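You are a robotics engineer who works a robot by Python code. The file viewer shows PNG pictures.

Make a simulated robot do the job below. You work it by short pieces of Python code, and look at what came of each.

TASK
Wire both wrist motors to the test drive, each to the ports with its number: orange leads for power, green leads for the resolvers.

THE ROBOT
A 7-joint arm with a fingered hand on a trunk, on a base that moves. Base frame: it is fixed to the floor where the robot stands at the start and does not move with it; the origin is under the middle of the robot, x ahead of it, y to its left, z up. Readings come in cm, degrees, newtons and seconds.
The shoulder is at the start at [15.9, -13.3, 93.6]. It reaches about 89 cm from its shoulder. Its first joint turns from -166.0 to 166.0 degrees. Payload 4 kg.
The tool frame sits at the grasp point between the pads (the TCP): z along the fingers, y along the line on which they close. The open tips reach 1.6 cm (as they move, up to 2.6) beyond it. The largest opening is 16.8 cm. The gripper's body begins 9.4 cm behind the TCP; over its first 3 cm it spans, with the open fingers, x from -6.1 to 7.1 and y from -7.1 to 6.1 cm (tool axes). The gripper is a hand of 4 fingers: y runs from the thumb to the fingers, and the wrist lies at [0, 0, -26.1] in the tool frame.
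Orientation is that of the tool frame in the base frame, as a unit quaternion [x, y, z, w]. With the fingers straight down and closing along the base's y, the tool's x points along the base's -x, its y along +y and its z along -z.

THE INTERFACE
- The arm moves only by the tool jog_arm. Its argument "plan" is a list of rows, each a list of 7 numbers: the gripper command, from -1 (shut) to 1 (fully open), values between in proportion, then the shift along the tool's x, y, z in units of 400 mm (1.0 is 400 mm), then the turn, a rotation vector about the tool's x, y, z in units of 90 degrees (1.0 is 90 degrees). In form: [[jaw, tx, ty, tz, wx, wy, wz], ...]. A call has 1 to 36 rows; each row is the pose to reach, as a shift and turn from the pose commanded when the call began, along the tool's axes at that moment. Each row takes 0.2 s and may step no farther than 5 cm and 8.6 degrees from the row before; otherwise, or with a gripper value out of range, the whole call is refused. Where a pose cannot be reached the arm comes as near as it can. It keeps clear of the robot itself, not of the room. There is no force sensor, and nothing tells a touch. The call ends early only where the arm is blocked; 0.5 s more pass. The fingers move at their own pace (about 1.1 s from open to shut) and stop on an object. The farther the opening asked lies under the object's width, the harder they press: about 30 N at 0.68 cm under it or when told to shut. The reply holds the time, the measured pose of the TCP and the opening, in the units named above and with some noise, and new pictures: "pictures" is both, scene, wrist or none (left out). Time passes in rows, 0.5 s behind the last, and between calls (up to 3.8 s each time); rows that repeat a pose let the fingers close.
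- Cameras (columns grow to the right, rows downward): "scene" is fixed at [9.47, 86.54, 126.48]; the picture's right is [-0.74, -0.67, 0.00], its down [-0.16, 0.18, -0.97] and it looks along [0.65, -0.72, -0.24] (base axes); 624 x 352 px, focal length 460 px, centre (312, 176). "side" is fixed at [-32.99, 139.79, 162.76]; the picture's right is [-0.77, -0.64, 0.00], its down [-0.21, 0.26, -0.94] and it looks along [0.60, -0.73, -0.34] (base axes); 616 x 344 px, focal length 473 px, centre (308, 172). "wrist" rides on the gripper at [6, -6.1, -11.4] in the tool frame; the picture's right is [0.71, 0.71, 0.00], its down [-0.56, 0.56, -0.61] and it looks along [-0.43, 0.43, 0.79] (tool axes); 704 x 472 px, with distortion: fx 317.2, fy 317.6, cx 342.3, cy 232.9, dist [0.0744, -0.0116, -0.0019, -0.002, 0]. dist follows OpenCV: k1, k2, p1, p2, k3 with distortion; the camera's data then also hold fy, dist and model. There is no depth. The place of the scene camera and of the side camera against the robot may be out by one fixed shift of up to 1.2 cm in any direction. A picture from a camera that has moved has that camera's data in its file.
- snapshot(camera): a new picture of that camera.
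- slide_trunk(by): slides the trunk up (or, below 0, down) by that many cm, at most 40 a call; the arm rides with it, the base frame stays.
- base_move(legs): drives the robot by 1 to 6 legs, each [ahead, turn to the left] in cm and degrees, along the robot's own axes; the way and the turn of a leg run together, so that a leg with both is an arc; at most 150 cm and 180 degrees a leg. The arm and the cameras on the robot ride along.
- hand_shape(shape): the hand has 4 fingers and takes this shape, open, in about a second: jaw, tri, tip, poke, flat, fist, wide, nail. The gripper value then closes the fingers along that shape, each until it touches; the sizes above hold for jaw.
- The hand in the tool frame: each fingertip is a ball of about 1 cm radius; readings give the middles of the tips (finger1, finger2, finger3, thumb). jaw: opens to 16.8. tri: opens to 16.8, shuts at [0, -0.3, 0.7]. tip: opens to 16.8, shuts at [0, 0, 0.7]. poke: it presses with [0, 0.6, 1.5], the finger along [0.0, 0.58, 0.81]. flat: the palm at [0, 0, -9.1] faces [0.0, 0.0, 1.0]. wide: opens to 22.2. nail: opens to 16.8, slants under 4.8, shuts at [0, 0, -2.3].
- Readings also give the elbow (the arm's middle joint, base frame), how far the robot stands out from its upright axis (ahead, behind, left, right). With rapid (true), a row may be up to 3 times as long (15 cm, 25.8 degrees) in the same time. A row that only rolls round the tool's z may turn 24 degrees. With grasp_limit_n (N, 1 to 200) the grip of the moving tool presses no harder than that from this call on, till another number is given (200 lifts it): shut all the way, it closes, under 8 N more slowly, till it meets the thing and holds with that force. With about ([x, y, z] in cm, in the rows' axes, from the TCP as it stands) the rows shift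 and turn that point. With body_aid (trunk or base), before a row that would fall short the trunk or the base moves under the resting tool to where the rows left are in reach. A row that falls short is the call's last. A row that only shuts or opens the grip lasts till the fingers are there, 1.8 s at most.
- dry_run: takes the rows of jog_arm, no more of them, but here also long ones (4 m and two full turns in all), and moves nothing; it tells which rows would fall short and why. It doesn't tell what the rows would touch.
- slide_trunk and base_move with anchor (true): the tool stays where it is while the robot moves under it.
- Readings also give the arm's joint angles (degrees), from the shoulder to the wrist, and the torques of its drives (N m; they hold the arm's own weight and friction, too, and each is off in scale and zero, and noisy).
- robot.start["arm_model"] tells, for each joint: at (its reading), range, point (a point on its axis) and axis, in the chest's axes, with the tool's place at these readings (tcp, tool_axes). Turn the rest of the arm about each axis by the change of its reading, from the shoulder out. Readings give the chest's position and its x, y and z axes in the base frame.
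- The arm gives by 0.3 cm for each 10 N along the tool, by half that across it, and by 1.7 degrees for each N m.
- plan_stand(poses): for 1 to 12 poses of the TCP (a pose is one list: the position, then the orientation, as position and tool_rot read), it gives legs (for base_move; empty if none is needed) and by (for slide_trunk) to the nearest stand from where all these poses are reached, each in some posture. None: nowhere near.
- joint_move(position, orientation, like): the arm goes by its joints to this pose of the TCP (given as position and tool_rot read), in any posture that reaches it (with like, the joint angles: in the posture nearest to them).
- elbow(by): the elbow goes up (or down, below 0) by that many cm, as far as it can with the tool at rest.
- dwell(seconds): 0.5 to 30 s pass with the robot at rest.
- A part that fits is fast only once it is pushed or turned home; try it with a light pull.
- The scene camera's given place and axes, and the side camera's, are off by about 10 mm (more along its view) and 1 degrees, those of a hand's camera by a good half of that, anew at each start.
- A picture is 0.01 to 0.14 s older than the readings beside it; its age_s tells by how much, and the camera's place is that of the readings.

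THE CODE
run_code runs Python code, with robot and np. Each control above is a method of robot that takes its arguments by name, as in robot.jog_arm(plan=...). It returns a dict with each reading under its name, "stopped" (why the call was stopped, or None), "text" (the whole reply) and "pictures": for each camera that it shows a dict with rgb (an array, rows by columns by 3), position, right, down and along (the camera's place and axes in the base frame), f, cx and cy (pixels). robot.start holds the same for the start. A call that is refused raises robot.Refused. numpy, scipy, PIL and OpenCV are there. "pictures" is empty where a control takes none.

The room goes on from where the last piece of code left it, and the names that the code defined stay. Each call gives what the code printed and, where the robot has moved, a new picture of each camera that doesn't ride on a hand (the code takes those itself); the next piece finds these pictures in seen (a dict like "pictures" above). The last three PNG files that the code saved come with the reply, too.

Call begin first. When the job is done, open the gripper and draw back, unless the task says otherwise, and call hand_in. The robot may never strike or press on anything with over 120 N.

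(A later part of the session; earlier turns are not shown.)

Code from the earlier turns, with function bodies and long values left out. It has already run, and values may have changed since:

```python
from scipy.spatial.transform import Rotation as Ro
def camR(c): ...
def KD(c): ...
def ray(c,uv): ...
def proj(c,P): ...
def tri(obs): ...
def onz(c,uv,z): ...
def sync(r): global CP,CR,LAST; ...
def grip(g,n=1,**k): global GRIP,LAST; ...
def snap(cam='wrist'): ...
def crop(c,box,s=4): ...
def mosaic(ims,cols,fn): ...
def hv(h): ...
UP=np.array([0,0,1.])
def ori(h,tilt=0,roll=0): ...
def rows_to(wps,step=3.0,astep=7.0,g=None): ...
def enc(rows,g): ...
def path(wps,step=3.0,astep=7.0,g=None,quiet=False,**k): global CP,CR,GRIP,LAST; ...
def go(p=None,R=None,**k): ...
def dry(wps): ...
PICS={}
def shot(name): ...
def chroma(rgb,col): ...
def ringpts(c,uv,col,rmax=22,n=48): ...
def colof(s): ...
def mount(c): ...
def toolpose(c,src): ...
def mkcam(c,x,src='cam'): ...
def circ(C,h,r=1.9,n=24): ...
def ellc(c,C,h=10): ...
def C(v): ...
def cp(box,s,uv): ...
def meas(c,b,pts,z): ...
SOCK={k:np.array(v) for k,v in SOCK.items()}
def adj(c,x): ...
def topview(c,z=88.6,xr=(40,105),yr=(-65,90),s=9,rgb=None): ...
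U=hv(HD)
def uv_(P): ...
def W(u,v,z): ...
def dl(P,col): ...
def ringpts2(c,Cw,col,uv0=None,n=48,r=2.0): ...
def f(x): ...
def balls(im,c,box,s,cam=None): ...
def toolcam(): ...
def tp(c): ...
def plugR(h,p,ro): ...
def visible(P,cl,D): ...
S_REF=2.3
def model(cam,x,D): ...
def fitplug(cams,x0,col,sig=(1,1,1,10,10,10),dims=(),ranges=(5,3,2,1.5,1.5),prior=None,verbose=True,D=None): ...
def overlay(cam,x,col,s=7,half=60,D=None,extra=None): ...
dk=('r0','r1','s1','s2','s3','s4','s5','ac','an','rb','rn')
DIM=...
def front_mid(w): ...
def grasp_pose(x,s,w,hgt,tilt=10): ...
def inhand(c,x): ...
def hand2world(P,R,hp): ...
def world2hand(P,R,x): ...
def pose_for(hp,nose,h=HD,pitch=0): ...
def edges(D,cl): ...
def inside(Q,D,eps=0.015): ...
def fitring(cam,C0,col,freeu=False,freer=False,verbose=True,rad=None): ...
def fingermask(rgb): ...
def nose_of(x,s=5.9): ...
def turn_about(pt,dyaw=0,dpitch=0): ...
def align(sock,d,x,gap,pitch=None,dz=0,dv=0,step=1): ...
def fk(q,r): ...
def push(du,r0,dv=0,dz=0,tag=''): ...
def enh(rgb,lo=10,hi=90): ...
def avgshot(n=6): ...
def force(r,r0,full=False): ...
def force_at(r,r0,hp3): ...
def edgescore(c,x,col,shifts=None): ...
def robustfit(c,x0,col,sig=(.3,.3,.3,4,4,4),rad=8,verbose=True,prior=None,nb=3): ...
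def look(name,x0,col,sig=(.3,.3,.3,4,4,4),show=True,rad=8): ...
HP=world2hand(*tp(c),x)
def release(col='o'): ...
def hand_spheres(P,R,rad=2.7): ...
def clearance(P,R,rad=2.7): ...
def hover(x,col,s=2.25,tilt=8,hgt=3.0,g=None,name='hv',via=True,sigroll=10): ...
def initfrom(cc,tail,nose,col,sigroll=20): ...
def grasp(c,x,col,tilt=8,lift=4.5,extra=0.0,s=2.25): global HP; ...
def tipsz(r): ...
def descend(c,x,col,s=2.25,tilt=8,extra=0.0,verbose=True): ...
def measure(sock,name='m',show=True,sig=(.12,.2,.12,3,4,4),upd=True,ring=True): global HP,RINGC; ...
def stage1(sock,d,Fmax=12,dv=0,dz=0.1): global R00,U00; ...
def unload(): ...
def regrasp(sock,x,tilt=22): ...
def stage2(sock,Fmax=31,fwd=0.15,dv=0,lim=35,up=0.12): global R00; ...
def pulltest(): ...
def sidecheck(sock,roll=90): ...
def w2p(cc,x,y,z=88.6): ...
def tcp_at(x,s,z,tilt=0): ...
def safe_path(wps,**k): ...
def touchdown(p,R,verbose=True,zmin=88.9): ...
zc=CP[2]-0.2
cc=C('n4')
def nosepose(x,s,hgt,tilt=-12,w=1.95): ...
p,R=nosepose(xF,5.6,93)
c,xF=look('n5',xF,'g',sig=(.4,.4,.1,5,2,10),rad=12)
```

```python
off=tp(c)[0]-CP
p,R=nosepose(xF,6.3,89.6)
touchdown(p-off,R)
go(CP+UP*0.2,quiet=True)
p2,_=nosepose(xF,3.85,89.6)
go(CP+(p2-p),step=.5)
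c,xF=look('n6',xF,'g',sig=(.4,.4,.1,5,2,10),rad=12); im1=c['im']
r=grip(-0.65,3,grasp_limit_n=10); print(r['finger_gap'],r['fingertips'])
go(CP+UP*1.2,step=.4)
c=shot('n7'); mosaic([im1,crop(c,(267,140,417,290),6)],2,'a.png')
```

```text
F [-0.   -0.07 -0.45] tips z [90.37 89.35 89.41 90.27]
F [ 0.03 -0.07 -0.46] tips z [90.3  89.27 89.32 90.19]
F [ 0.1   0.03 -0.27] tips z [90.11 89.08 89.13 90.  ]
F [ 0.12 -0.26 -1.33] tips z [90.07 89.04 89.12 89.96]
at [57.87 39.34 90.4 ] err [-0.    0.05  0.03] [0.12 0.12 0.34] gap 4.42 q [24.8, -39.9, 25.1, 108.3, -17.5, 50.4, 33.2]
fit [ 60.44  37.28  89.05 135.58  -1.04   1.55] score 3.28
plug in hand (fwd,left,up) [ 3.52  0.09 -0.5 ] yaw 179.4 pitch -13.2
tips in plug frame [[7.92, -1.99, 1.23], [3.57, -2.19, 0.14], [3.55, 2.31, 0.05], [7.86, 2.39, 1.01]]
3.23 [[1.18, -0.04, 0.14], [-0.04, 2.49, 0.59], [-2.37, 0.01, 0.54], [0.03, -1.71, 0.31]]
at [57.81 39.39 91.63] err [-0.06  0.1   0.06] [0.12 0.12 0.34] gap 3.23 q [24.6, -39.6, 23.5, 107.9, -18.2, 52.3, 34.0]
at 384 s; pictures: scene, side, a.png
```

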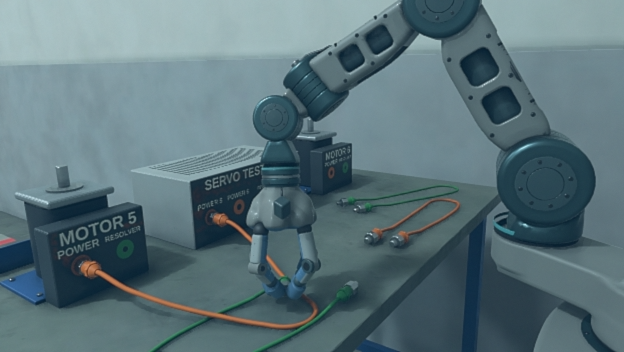

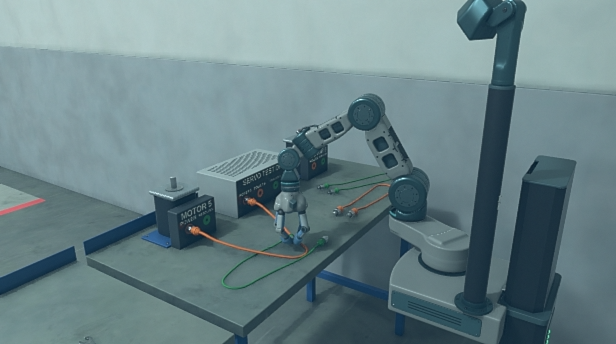

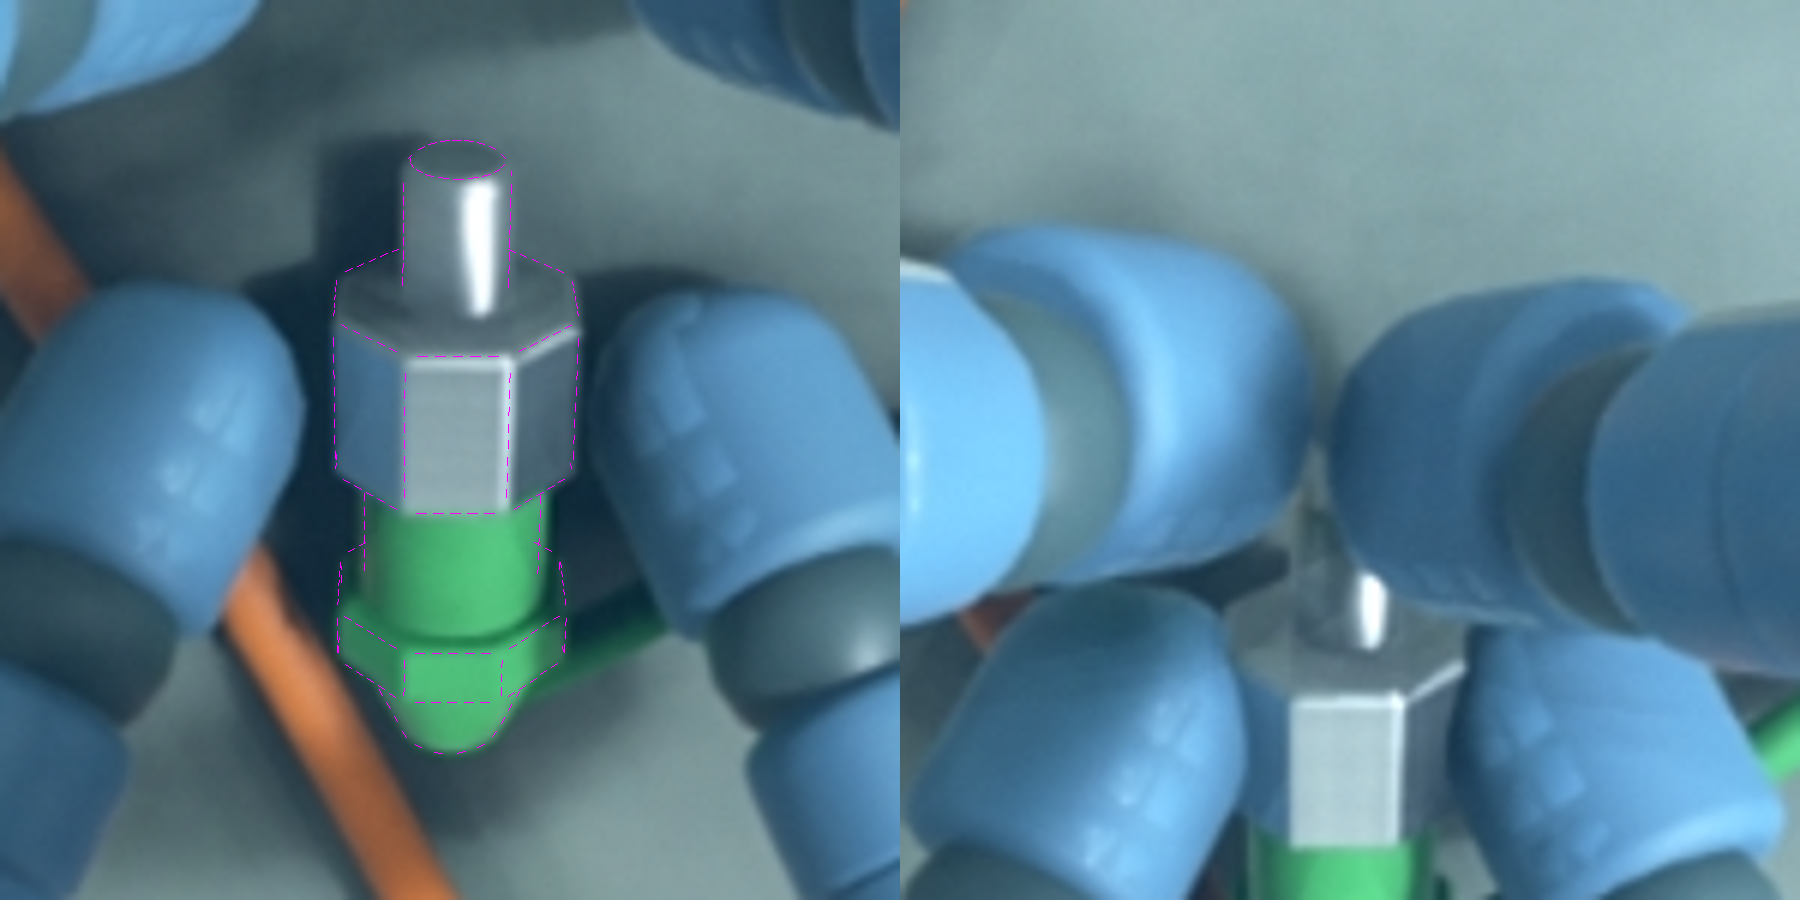

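```python
tail0=xF[:3]-hv(xF[3])*2.15; rel=CP-tail0; rel[2]=0; z1=CP[2]+0.9; Rs=CR
def swing(tail,ang,z):
    Rz=Ro.from_rotvec(UP*np.radians(ang)); p=np.r_[tail,0]+Rz.apply(rel); p[2]=z; return p,Rz*Rs
wps=[swing(tail0[:2],0,z1),swing([65.5,39],10,z1)]+[swing(np.array([65.5,39])+(np.array([72,42.5])-[65.5,39])*k/8,10+152*k/8,z1) for k in range(1,9)]
safe_path(wps,step=1.2,astep=6)
c=shot('n8'); crop(c,(150,100,550,450),3).save('a.png')
```

```text
at [74.83 38.08 92.41] err [ 0.02  0.19 -0.06] [-0.05  0.34  0.33] gap 3.23 q [15.9, -38.9, 46.7, 67.3, 28.1, 63.8, -159.6]
at 392 s; pictures: scene, side, a.png
```

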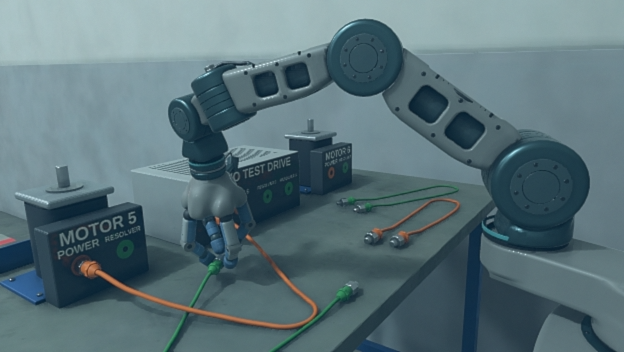

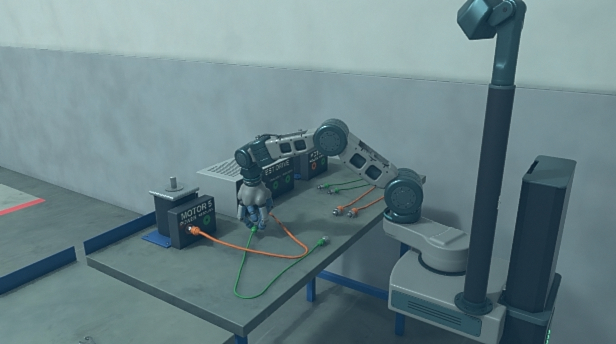

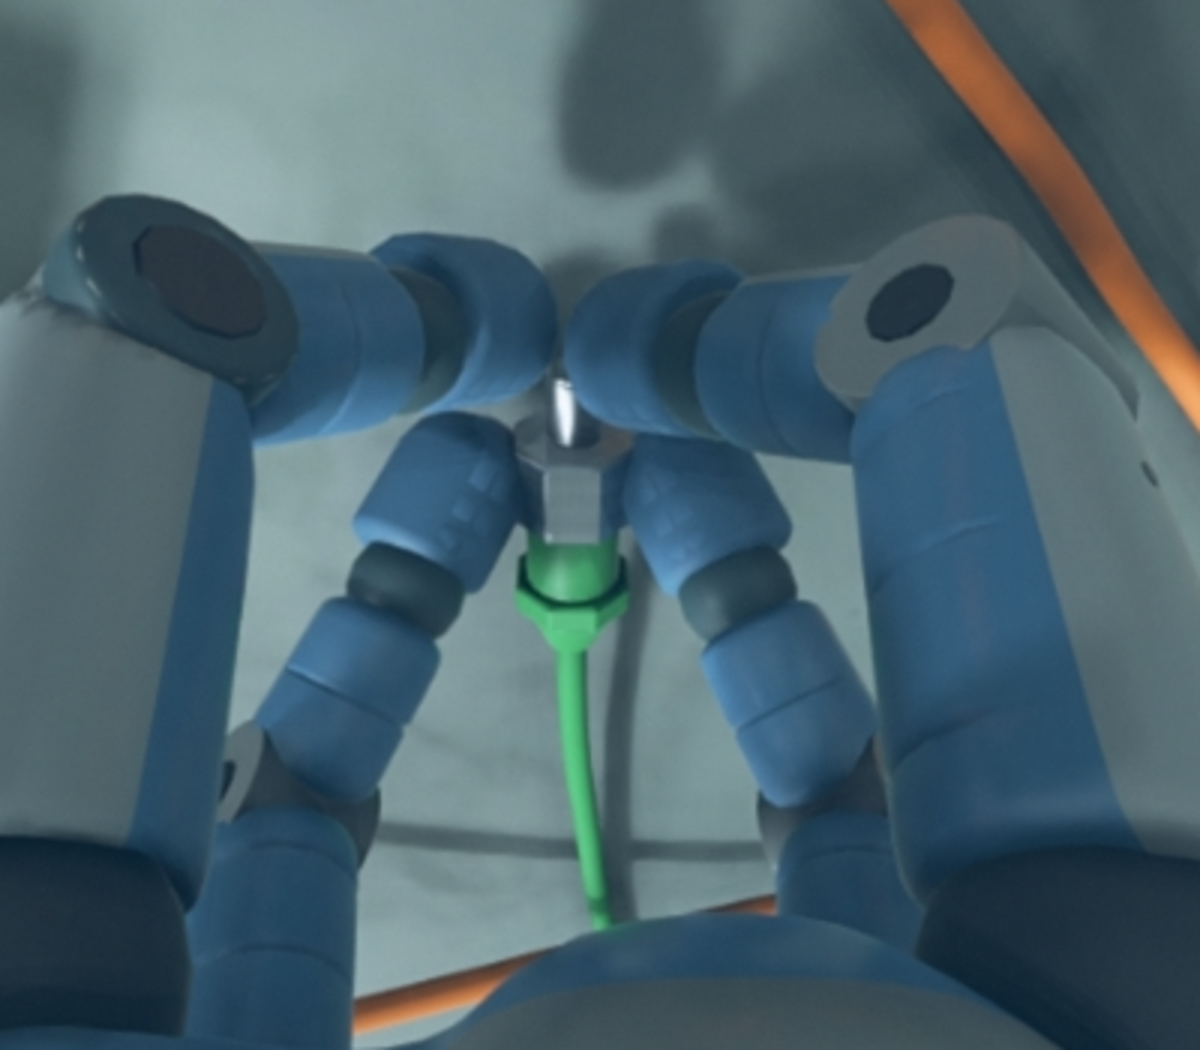

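```python
go(CP-UP*2.0,step=.5,quiet=True)
grip(-0.47,2); go(CP+UP*5,step=1.2,quiet=True)
safe_path([(W(66,33,110),ori(60,0)),(W(62,33,110),ori(-20,0))],step=2)
r=robot.base_move(legs=[[12.5,0]]); sync(r); print(r['position'],r['robot x, y, heading'],r['stopped'])
xF=np.r_[np.r_[72,42.5,88.95]+hv(-62)*2.15,-62,0,0]
p,R=grasp_pose(xF,0,1.75,7,4)
safe_path([(np.r_[p[:2],103],R),(p,R)],step=2)
c,xF=look('n9',xF,'g',sig=(.5,.5,.1,6,2,15),rad=20); print(uv_(xF))
crop(c,(170,30,520,380),3).save('b.png')
```

```text
at [ 57.79  40.07 109.92] err [ 0.13 -0.04 -0.08] [ 0.18  0.29 -0.09] gap 4.46 q [36.6, -77.2, 25.9, 64.1, 68.7, 90.4, -47.0]
[69.98, 41.44, 110.01] [18.61, 25.97, 6.0] None
at [71.16 44.31 96.47] err [ 0.07  0.09 -0.04] [ 0.13 -0.07  0.08] gap 4.46 q [59.5, -103.8, 56.8, 36.2, 68.0, 86.0, -0.7]
fit [ 73.22  41.02  88.87 -60.77   1.73  -1.62] score 3.15
plug in hand (fwd,left,up) [ 3.3   0.21 -7.82] yaw 1.1 pitch -2.2
tips in plug frame [[-3.45, 1.92, 6.99], [1.12, 1.83, 7.14], [0.96, -2.54, 7.01], [-3.65, -2.58, 6.87]]
[77.56 32.06 88.87]
at 405 s; pictures: scene, side, a.png, b.png
```

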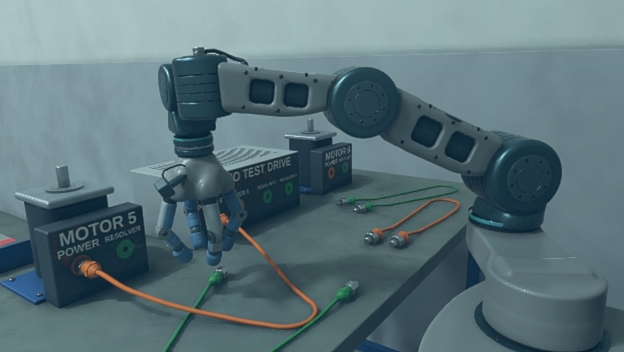

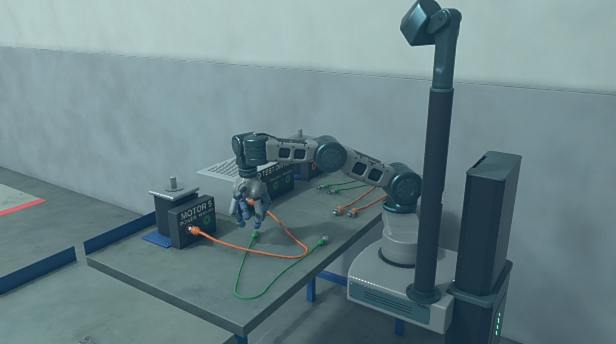

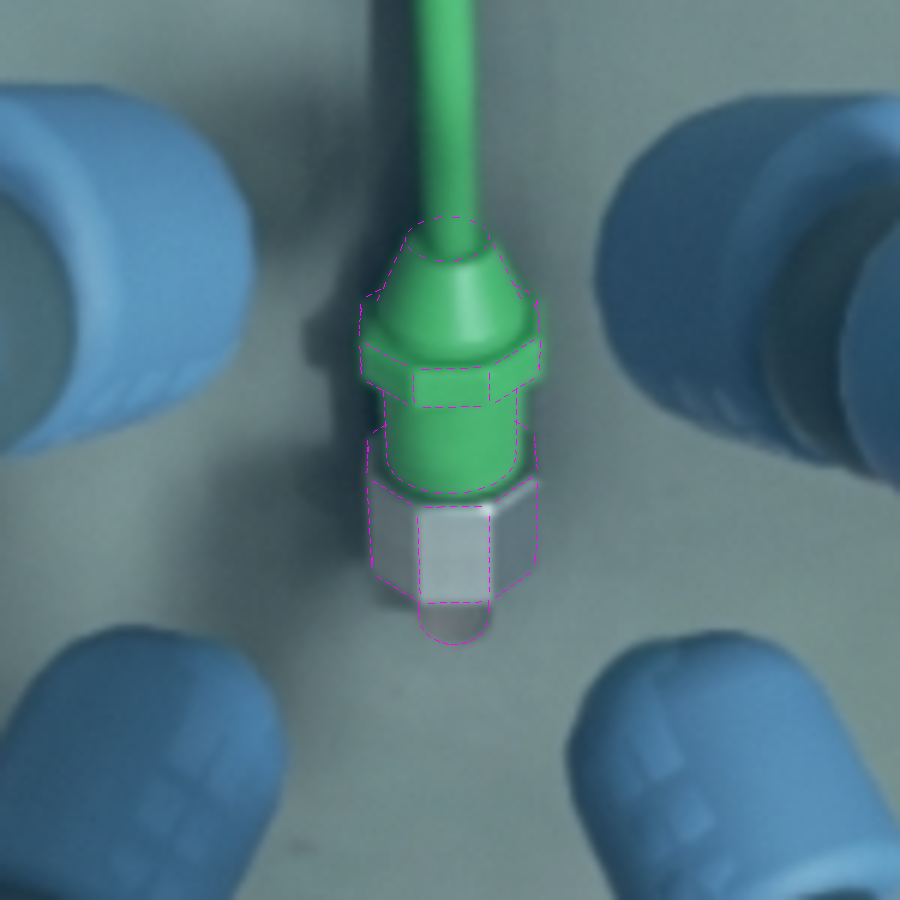

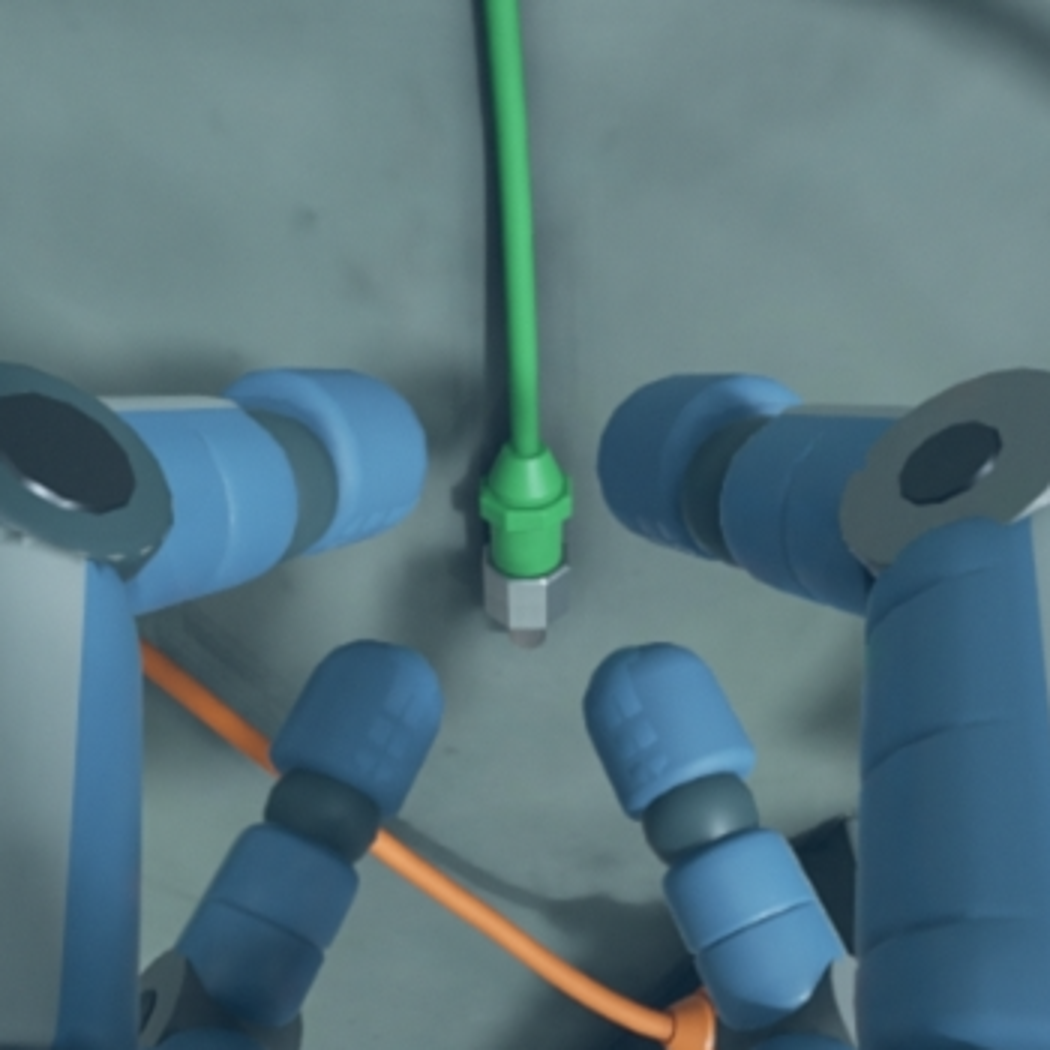

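```python
r=robot.elbow(by=15); sync(r); print(r['joint angles'],r['elbow'])
Ds=[]
for v in ['n1','n2','n5','n6']:
    x0=PICS[v]['x'].copy()
    x_,Dd=fitplug([C(v)],x0,'g',sig=(1,1,.01,10,.7,1),dims=dk,ranges=(3,2,1.5,1.5),verbose=False); Ds.append([Dd[k] for k in dk]); print(np.array(Ds[-1]).round(3).tolist(),x_)
print(dk)
c,xF=hover(xF,'g',tilt=6)
```

```text
[20.7, -54.3, 16.9, 101.3, 8.2, 62.2, 49.3] [48.94, 29.42, 133.11]
[0.477, 0.916, 1.012, 1.55, 2.987, 4.516, 5.861, 1.04, 1.045, 0.852, 0.472] [  48.5    41.58   89.   -129.46    2.32   -0.83]
[0.494, 0.902, 1.003, 1.523, 2.954, 4.47, 5.828, 1.04, 1.051, 0.849, 0.459] [  48.52   41.56   89.03 -129.5     1.85   -0.2 ]
[0.476, 0.976, 1.091, 1.572, 2.994, 4.541, 5.876, 1.057, 1.047, 0.857, 0.467] [ 60.43  37.19  89.07 135.69  -2.1    1.53]
[0.482, 0.957, 1.051, 1.617, 3.003, 4.528, 5.871, 1.04, 1.052, 0.854, 0.471] [ 60.43  37.29  89.05 135.55  -1.42   1.35]
('r0', 'r1', 's1', 's2', 's3', 's4', 's5', 'ac', 'an', 'rb', 'rn')
clear 9.1
fit [ 73.14  41.12  88.98 -60.61   1.87  -0.58] score 3.29
plug in hand (fwd,left,up) [ 1.53 -0.05 -3.49] yaw -0.0 pitch -4.2
tips in plug frame [[-1.65, 2.24, 2.56], [2.92, 2.24, 2.87], [2.85, -2.14, 2.83], [-1.75, -2.26, 2.53]]
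[77.49 32.17 88.98] [21.4, -54.5, 21.4, 104.1, 10.8, 55.2, 45.9]
at 410 s; pictures: scene, side, a.png
```

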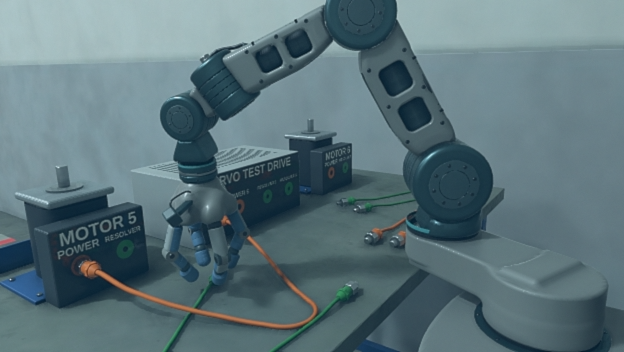

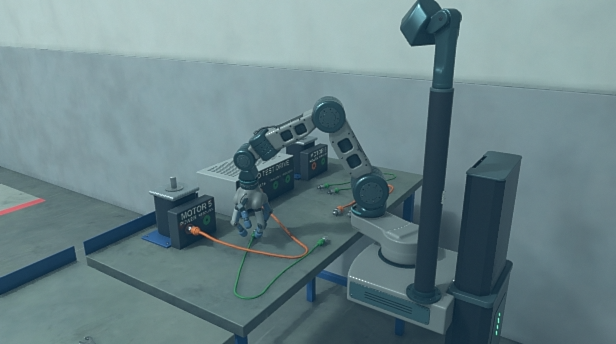

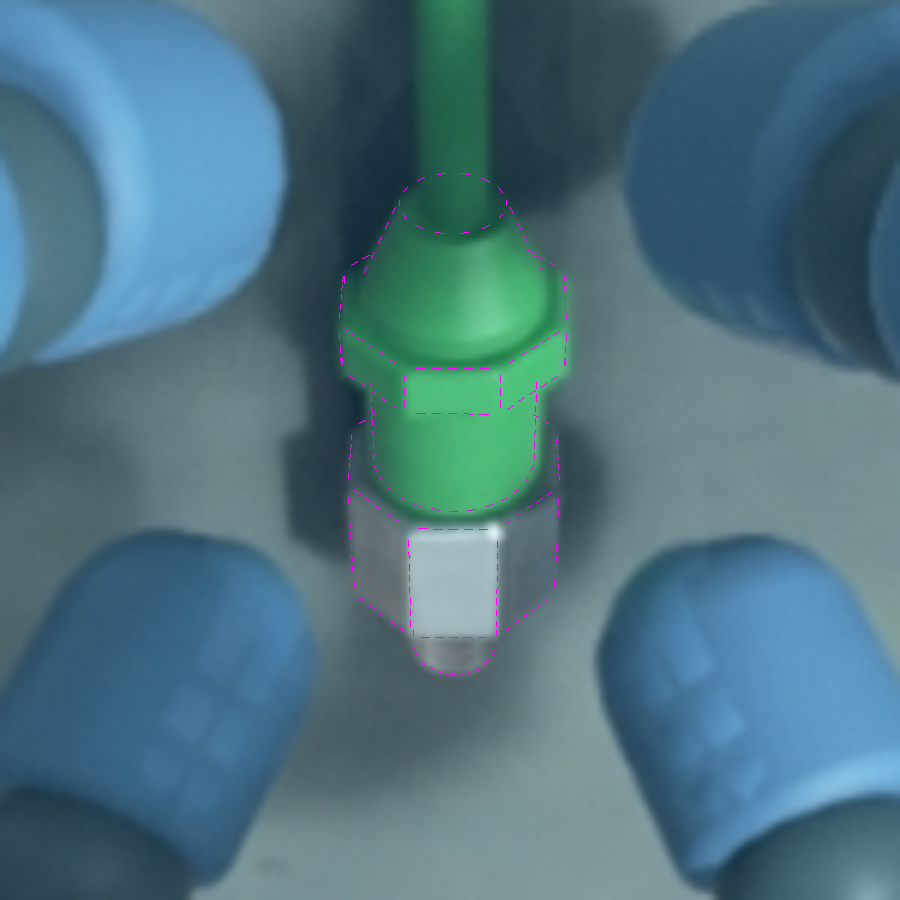

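```python
DIM['g']=dict(r0=.48,r1=.93,s1=1.04,s2=1.565,s3=2.99,s4=4.52,s5=5.9,ac=1.045,an=1.048,rb=.853,rn=.467)
c,x=grasp(c,xF,'g',tilt=6,lift=4.0,s=2.15)
```

```text
F [-0.04 -0.03  0.03] tips z [89.54 90.02 90.01 89.55]
F [-0.03 -0.02  0.  ] tips z [89.42 89.9  89.89 89.43]
F [-0.12  0.05  0.21] tips z [89.25 89.73 89.72 89.26]
F [-0.54 -0.03  0.66] tips z [89.18 89.66 89.65 89.19]
F [ 0.79 -0.14 -2.36] tips z [89.17 89.65 89.64 89.18]
fit [ 73.1   41.16  89.03 -60.76   1.44  -0.86] score 3.61
plug in hand (fwd,left,up) [ 1.88  0.05 -1.22] yaw -0.1 pitch -4.7
tips in plug frame [[-1.84, 2.14, 0.26], [2.73, 2.15, 0.6], [2.66, -2.23, 0.53], [-1.82, -2.21, 0.16]]
1.24 [[1.3, -0.01, 0.65], [0.03, 2.23, 0.54], [-2.11, -0.01, 0.63], [-0.03, -1.25, 0.69]]
fit [ 73.25  41.06  92.81 -60.23   5.41  -2.35] score 2.09
plug in hand (fwd,left,up) [ 1.91  0.03 -1.17] yaw 0.4 pitch -0.7
tips in plug frame [[-0.53, 0.88, 0.52], [1.95, 1.54, 0.68], [1.86, -1.55, 0.48], [-0.48, -0.94, 0.41]]
before [ 1.88  0.05 -1.22 -0.13 -4.69 -0.76] after [ 1.91  0.03 -1.17  0.36 -0.74 -2.08]
at 419 s; pictures: scene, side, a.png
```

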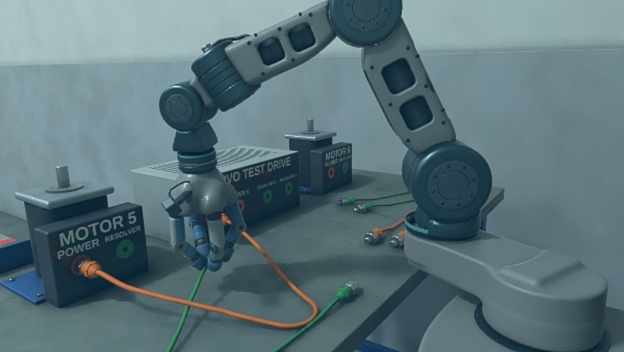

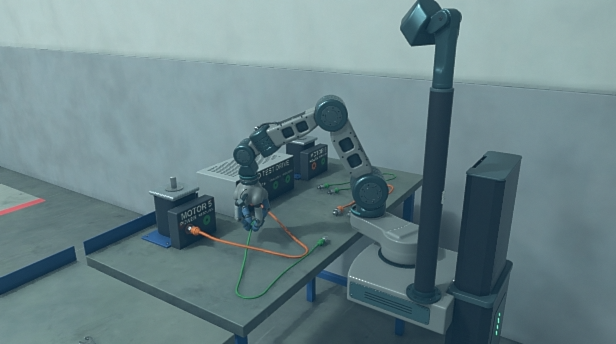

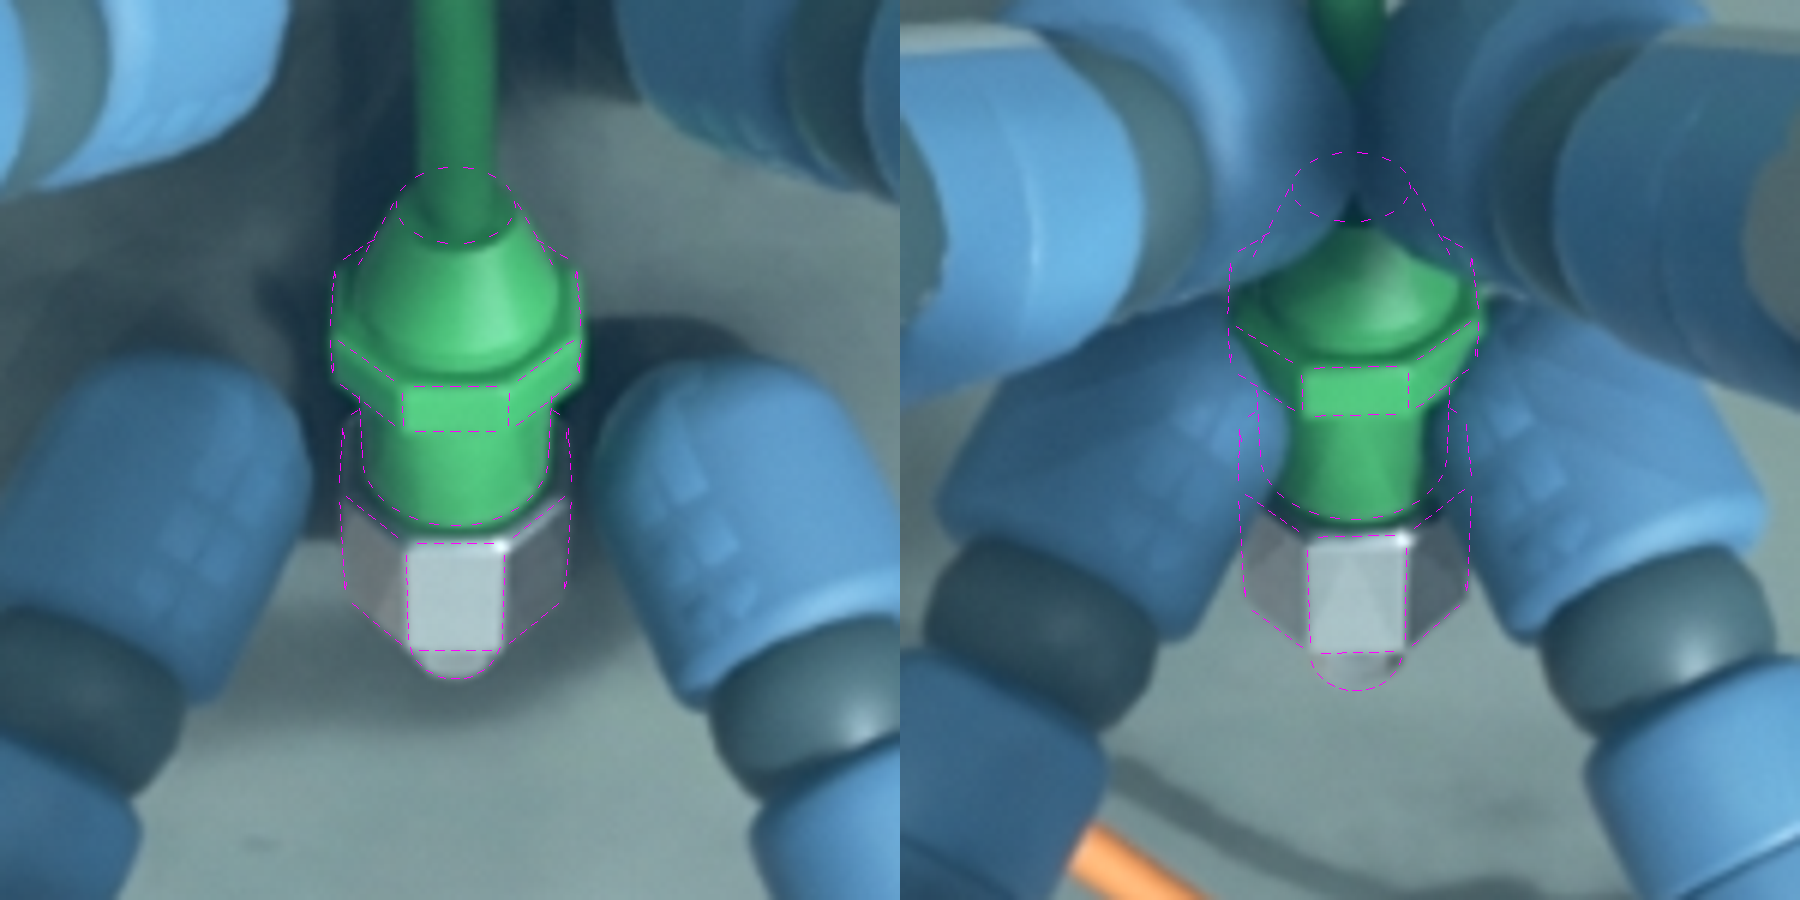

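```python
p,R=pose_for(HP,SOCK['m5r']-U*2.8,pitch=3.5); print(uv_(p),uv_(CP),clearance(p+U*3.5,R,2.45))
safe_path([(W(80,36,94.5),ori(-30,5)),(p,R)],step=1,astep=4)
d,x,c=measure('m5r'); im1=c['im']
align('m5r',d,x,1.2,pitch=3.5,dz=0.08); d,x,c=measure('m5r')
mosaic([im1,c['im']],2,'a.png')
```

```text
[83.54 40.14 94.67] [76.76 33.82 93.87] -0.05
at [78.18 49.95 94.54] err [-0.02  0.2  -0.13] [-0.28 -0.1  -0.02] gap 1.25 q [16.3, -47.5, 30.9, 84.2, 5.0, 61.2, -18.5]
ring dv,dz,du,dr [ 0.06 -0.05 -0.    0.  ] n 46 rms 0.008
nose-ring u,v,z [-2.93  0.28 -0.08] yaw 0.7 pitch 3.0 | hp [ 1.91  0.01 -1.15  1.12 -1.25 -3.99] tool-cmd [-0.13  0.33 -0.12]
ring dv,dz,du,dr [ 0.   -0.01 -0.    0.  ] n 23 rms 0.005
nose-ring u,v,z [-1.28  0.01  0.09] yaw -0.1 pitch 3.5 | hp [ 1.88  0.01 -1.13  1.07 -1.21 -3.84] tool-cmd [-0.18  0.28 -0.1 ]
at 424 s; pictures: scene, side, a.png
```

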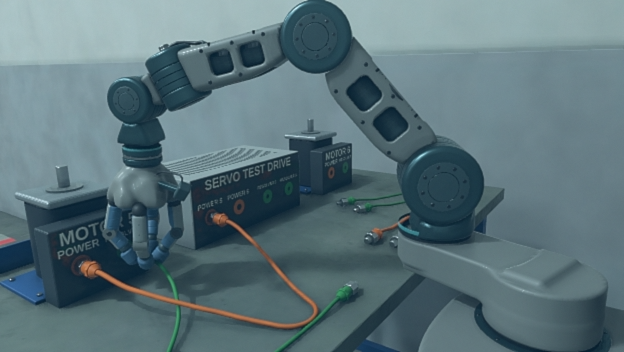

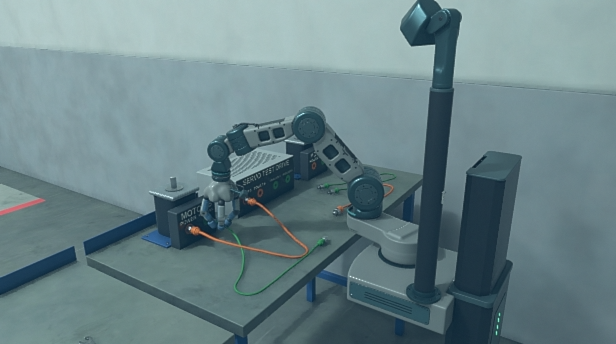

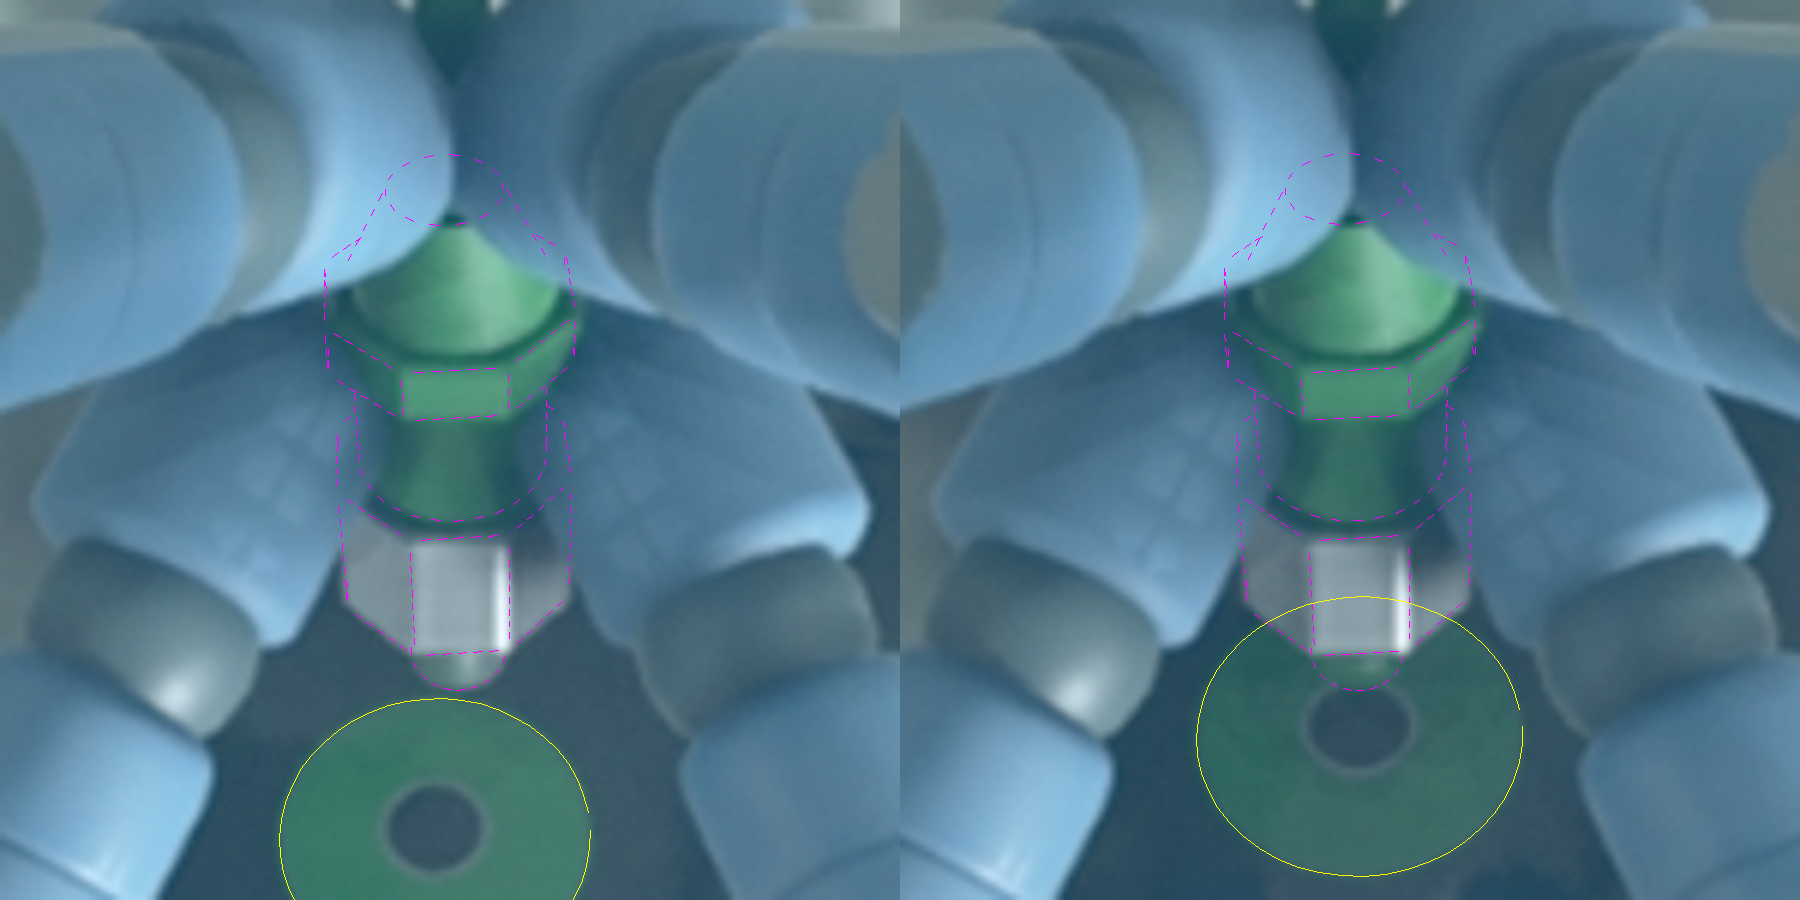

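```python
r=stage1('m5r',d,Fmax=9.5,dz=0.1)
d,x,c=measure('m5r',ring=False,upd=False)
r=unload(); u0=uv_(np.array(r['position']))[0]; r=push(-0.15,R00); print('pull moved',uv_(np.array(r['position']))[0]-u0); r=push(0.3,R00)
```

```text
cmd u 86.24 lag [-0.07  0.25 -0.06] F [ 0.19 -0.15 -0.06] tips [1.3  2.23 2.11 1.25]
 cmd u 86.41 lag [-0.1   0.02  0.01] F [ 0.43  0.35 -0.12] tips [1.3  2.23 2.11 1.25]
      depth -0.17
 cmd u 86.58 lag [-0.11  0.16 -0.11] F [0.17 0.43 0.26] tips [1.3  2.23 2.11 1.25]
      depth -0.01
 cmd u 86.75 lag [-0.24  0.12 -0.05] F [2.06 0.51 0.05] tips [1.3  2.23 2.11 1.25]
      depth 0.04
 cmd u 86.92 lag [-0.22  0.21 -0.22] F [ 5.66  0.69 -0.78] tips [1.3  2.07 2.11 1.25]
      depth 0.23
 cmd u 87.09 lag [-0.21  0.1  -0.04] F [ 5.3   0.51 -0.59] tips [1.3  2.07 2.11 1.25]
      depth 0.41
 cmd u 87.26 lag [-0.17  0.24 -0.01] F [ 9.38  0.72 -1.7 ] tips [1.3  2.07 2.11 1.25]
      depth 0.62
 cmd u 87.43 lag [-0.31  0.23  0.02] F [12.54  1.2  -1.29] tips [1.3  2.07 2.11 1.25]
      depth 0.65
nose-ring u,v,z [0.57 0.07 0.07] yaw -0.6 pitch 3.5 | hp [ 1.83 -0.01 -1.13  0.25 -1.08 -3.13] tool-cmd [-0.44  0.4  -0.1 ]
 cmd u 87.10 lag [0.01 0.22 0.01] F [ 3.26 -0.74  1.16] tips [1.3  2.07 2.11 1.25]
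 cmd u 86.95 lag [-0.03  0.02 -0.07] F [-5.75 -2.04  2.38] tips [1.33 2.07 2.11 1.25]
pull moved -0.18610739400753573
 cmd u 87.25 lag [-0.31  0.04 -0.04] F [ 3.31 -0.64  0.5 ] tips [1.33 2.07 2.11 1.25]
at 431 s; pictures: scene, side, a.png
```

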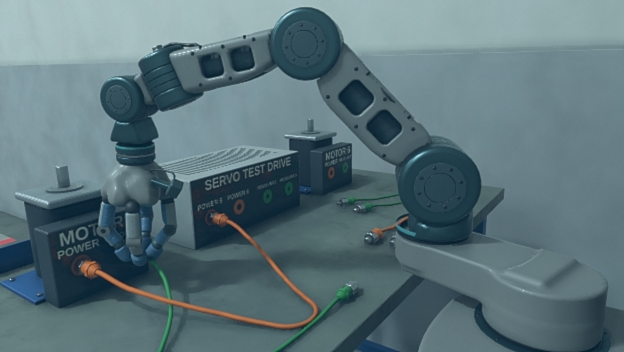

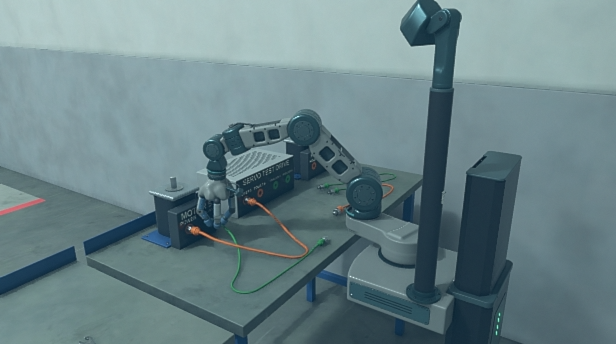

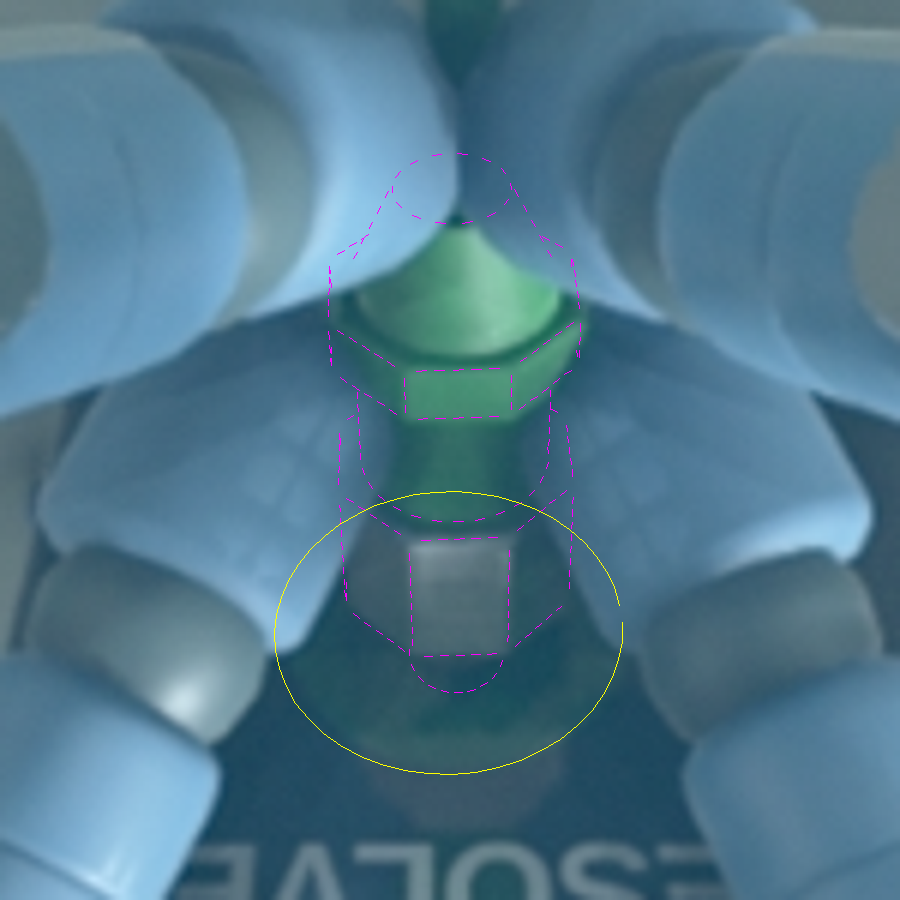

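```python
def unload(target=0.5):
    r=LAST
    for i in range(3):
        F=force(r,R00)[0]
        if abs(F-target)<1.5: break
        r=push(-(F-target)/27,R00)
    return r
r=push(0.25,R00)
c,x=regrasp('m5r',x)
```

```text
cmd u 87.50 lag [-0.55  0.04 -0.03] F [ 8.29  0.02 -0.49] tips [1.33 2.07 2.11 1.25]
 cmd u 87.21 lag [-0.28  0.03 -0.03] F [ 3.11 -1.34  0.78] tips [1.33 2.07 2.11 1.25]
 cmd u 87.11 lag [-0.19  0.04 -0.02] F [-1.15 -1.39  1.67] tips [1.33 2.07 2.11 1.25]
 cmd u 87.17 lag [-0.3   0.06 -0.09] F [-0.56 -1.05  1.63] tips [1.33 2.07 2.11 1.25]
fit [83.26 50.35 93.76  8.13  5.34 -1.99] score 2.61
plug in hand (fwd,left,up) [ 2.05  0.06 -1.3 ] yaw 2.1 pitch 0.4
tips in plug frame [[-2.02, 2.38, 0.66], [2.73, 2.34, 0.7], [2.45, -2.4, 0.54], [-2.16, -2.23, 0.5]]
after release [0.3  0.06 0.23]
clear 1.35 0.98
fit [83.27 50.3  93.71  8.14  5.14 -2.7 ] score 2.95
plug in hand (fwd,left,up) [ 1.89 -0.11 -1.74] yaw 1.3 pitch -16.8
tips in plug frame [[-2.0, 2.51, -0.16], [2.44, 2.39, 1.25], [2.33, -2.25, 1.03], [-2.07, -2.1, -0.36]]
[0.3  0.01 0.18]
fit [83.24 50.32 93.7   8.45  5.05 -2.7 ] score 2.77
plug in hand (fwd,left,up) [ 1.75  0.09 -0.82] yaw 1.7 pitch -16.8
tips in plug frame [[-1.59, 2.36, -1.01], [2.85, 2.22, 0.4], [2.71, -2.42, 0.19], [-1.69, -2.25, -1.21]]
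[0.28 0.05 0.16]
at 440 s; pictures: scene, side, a.png
```

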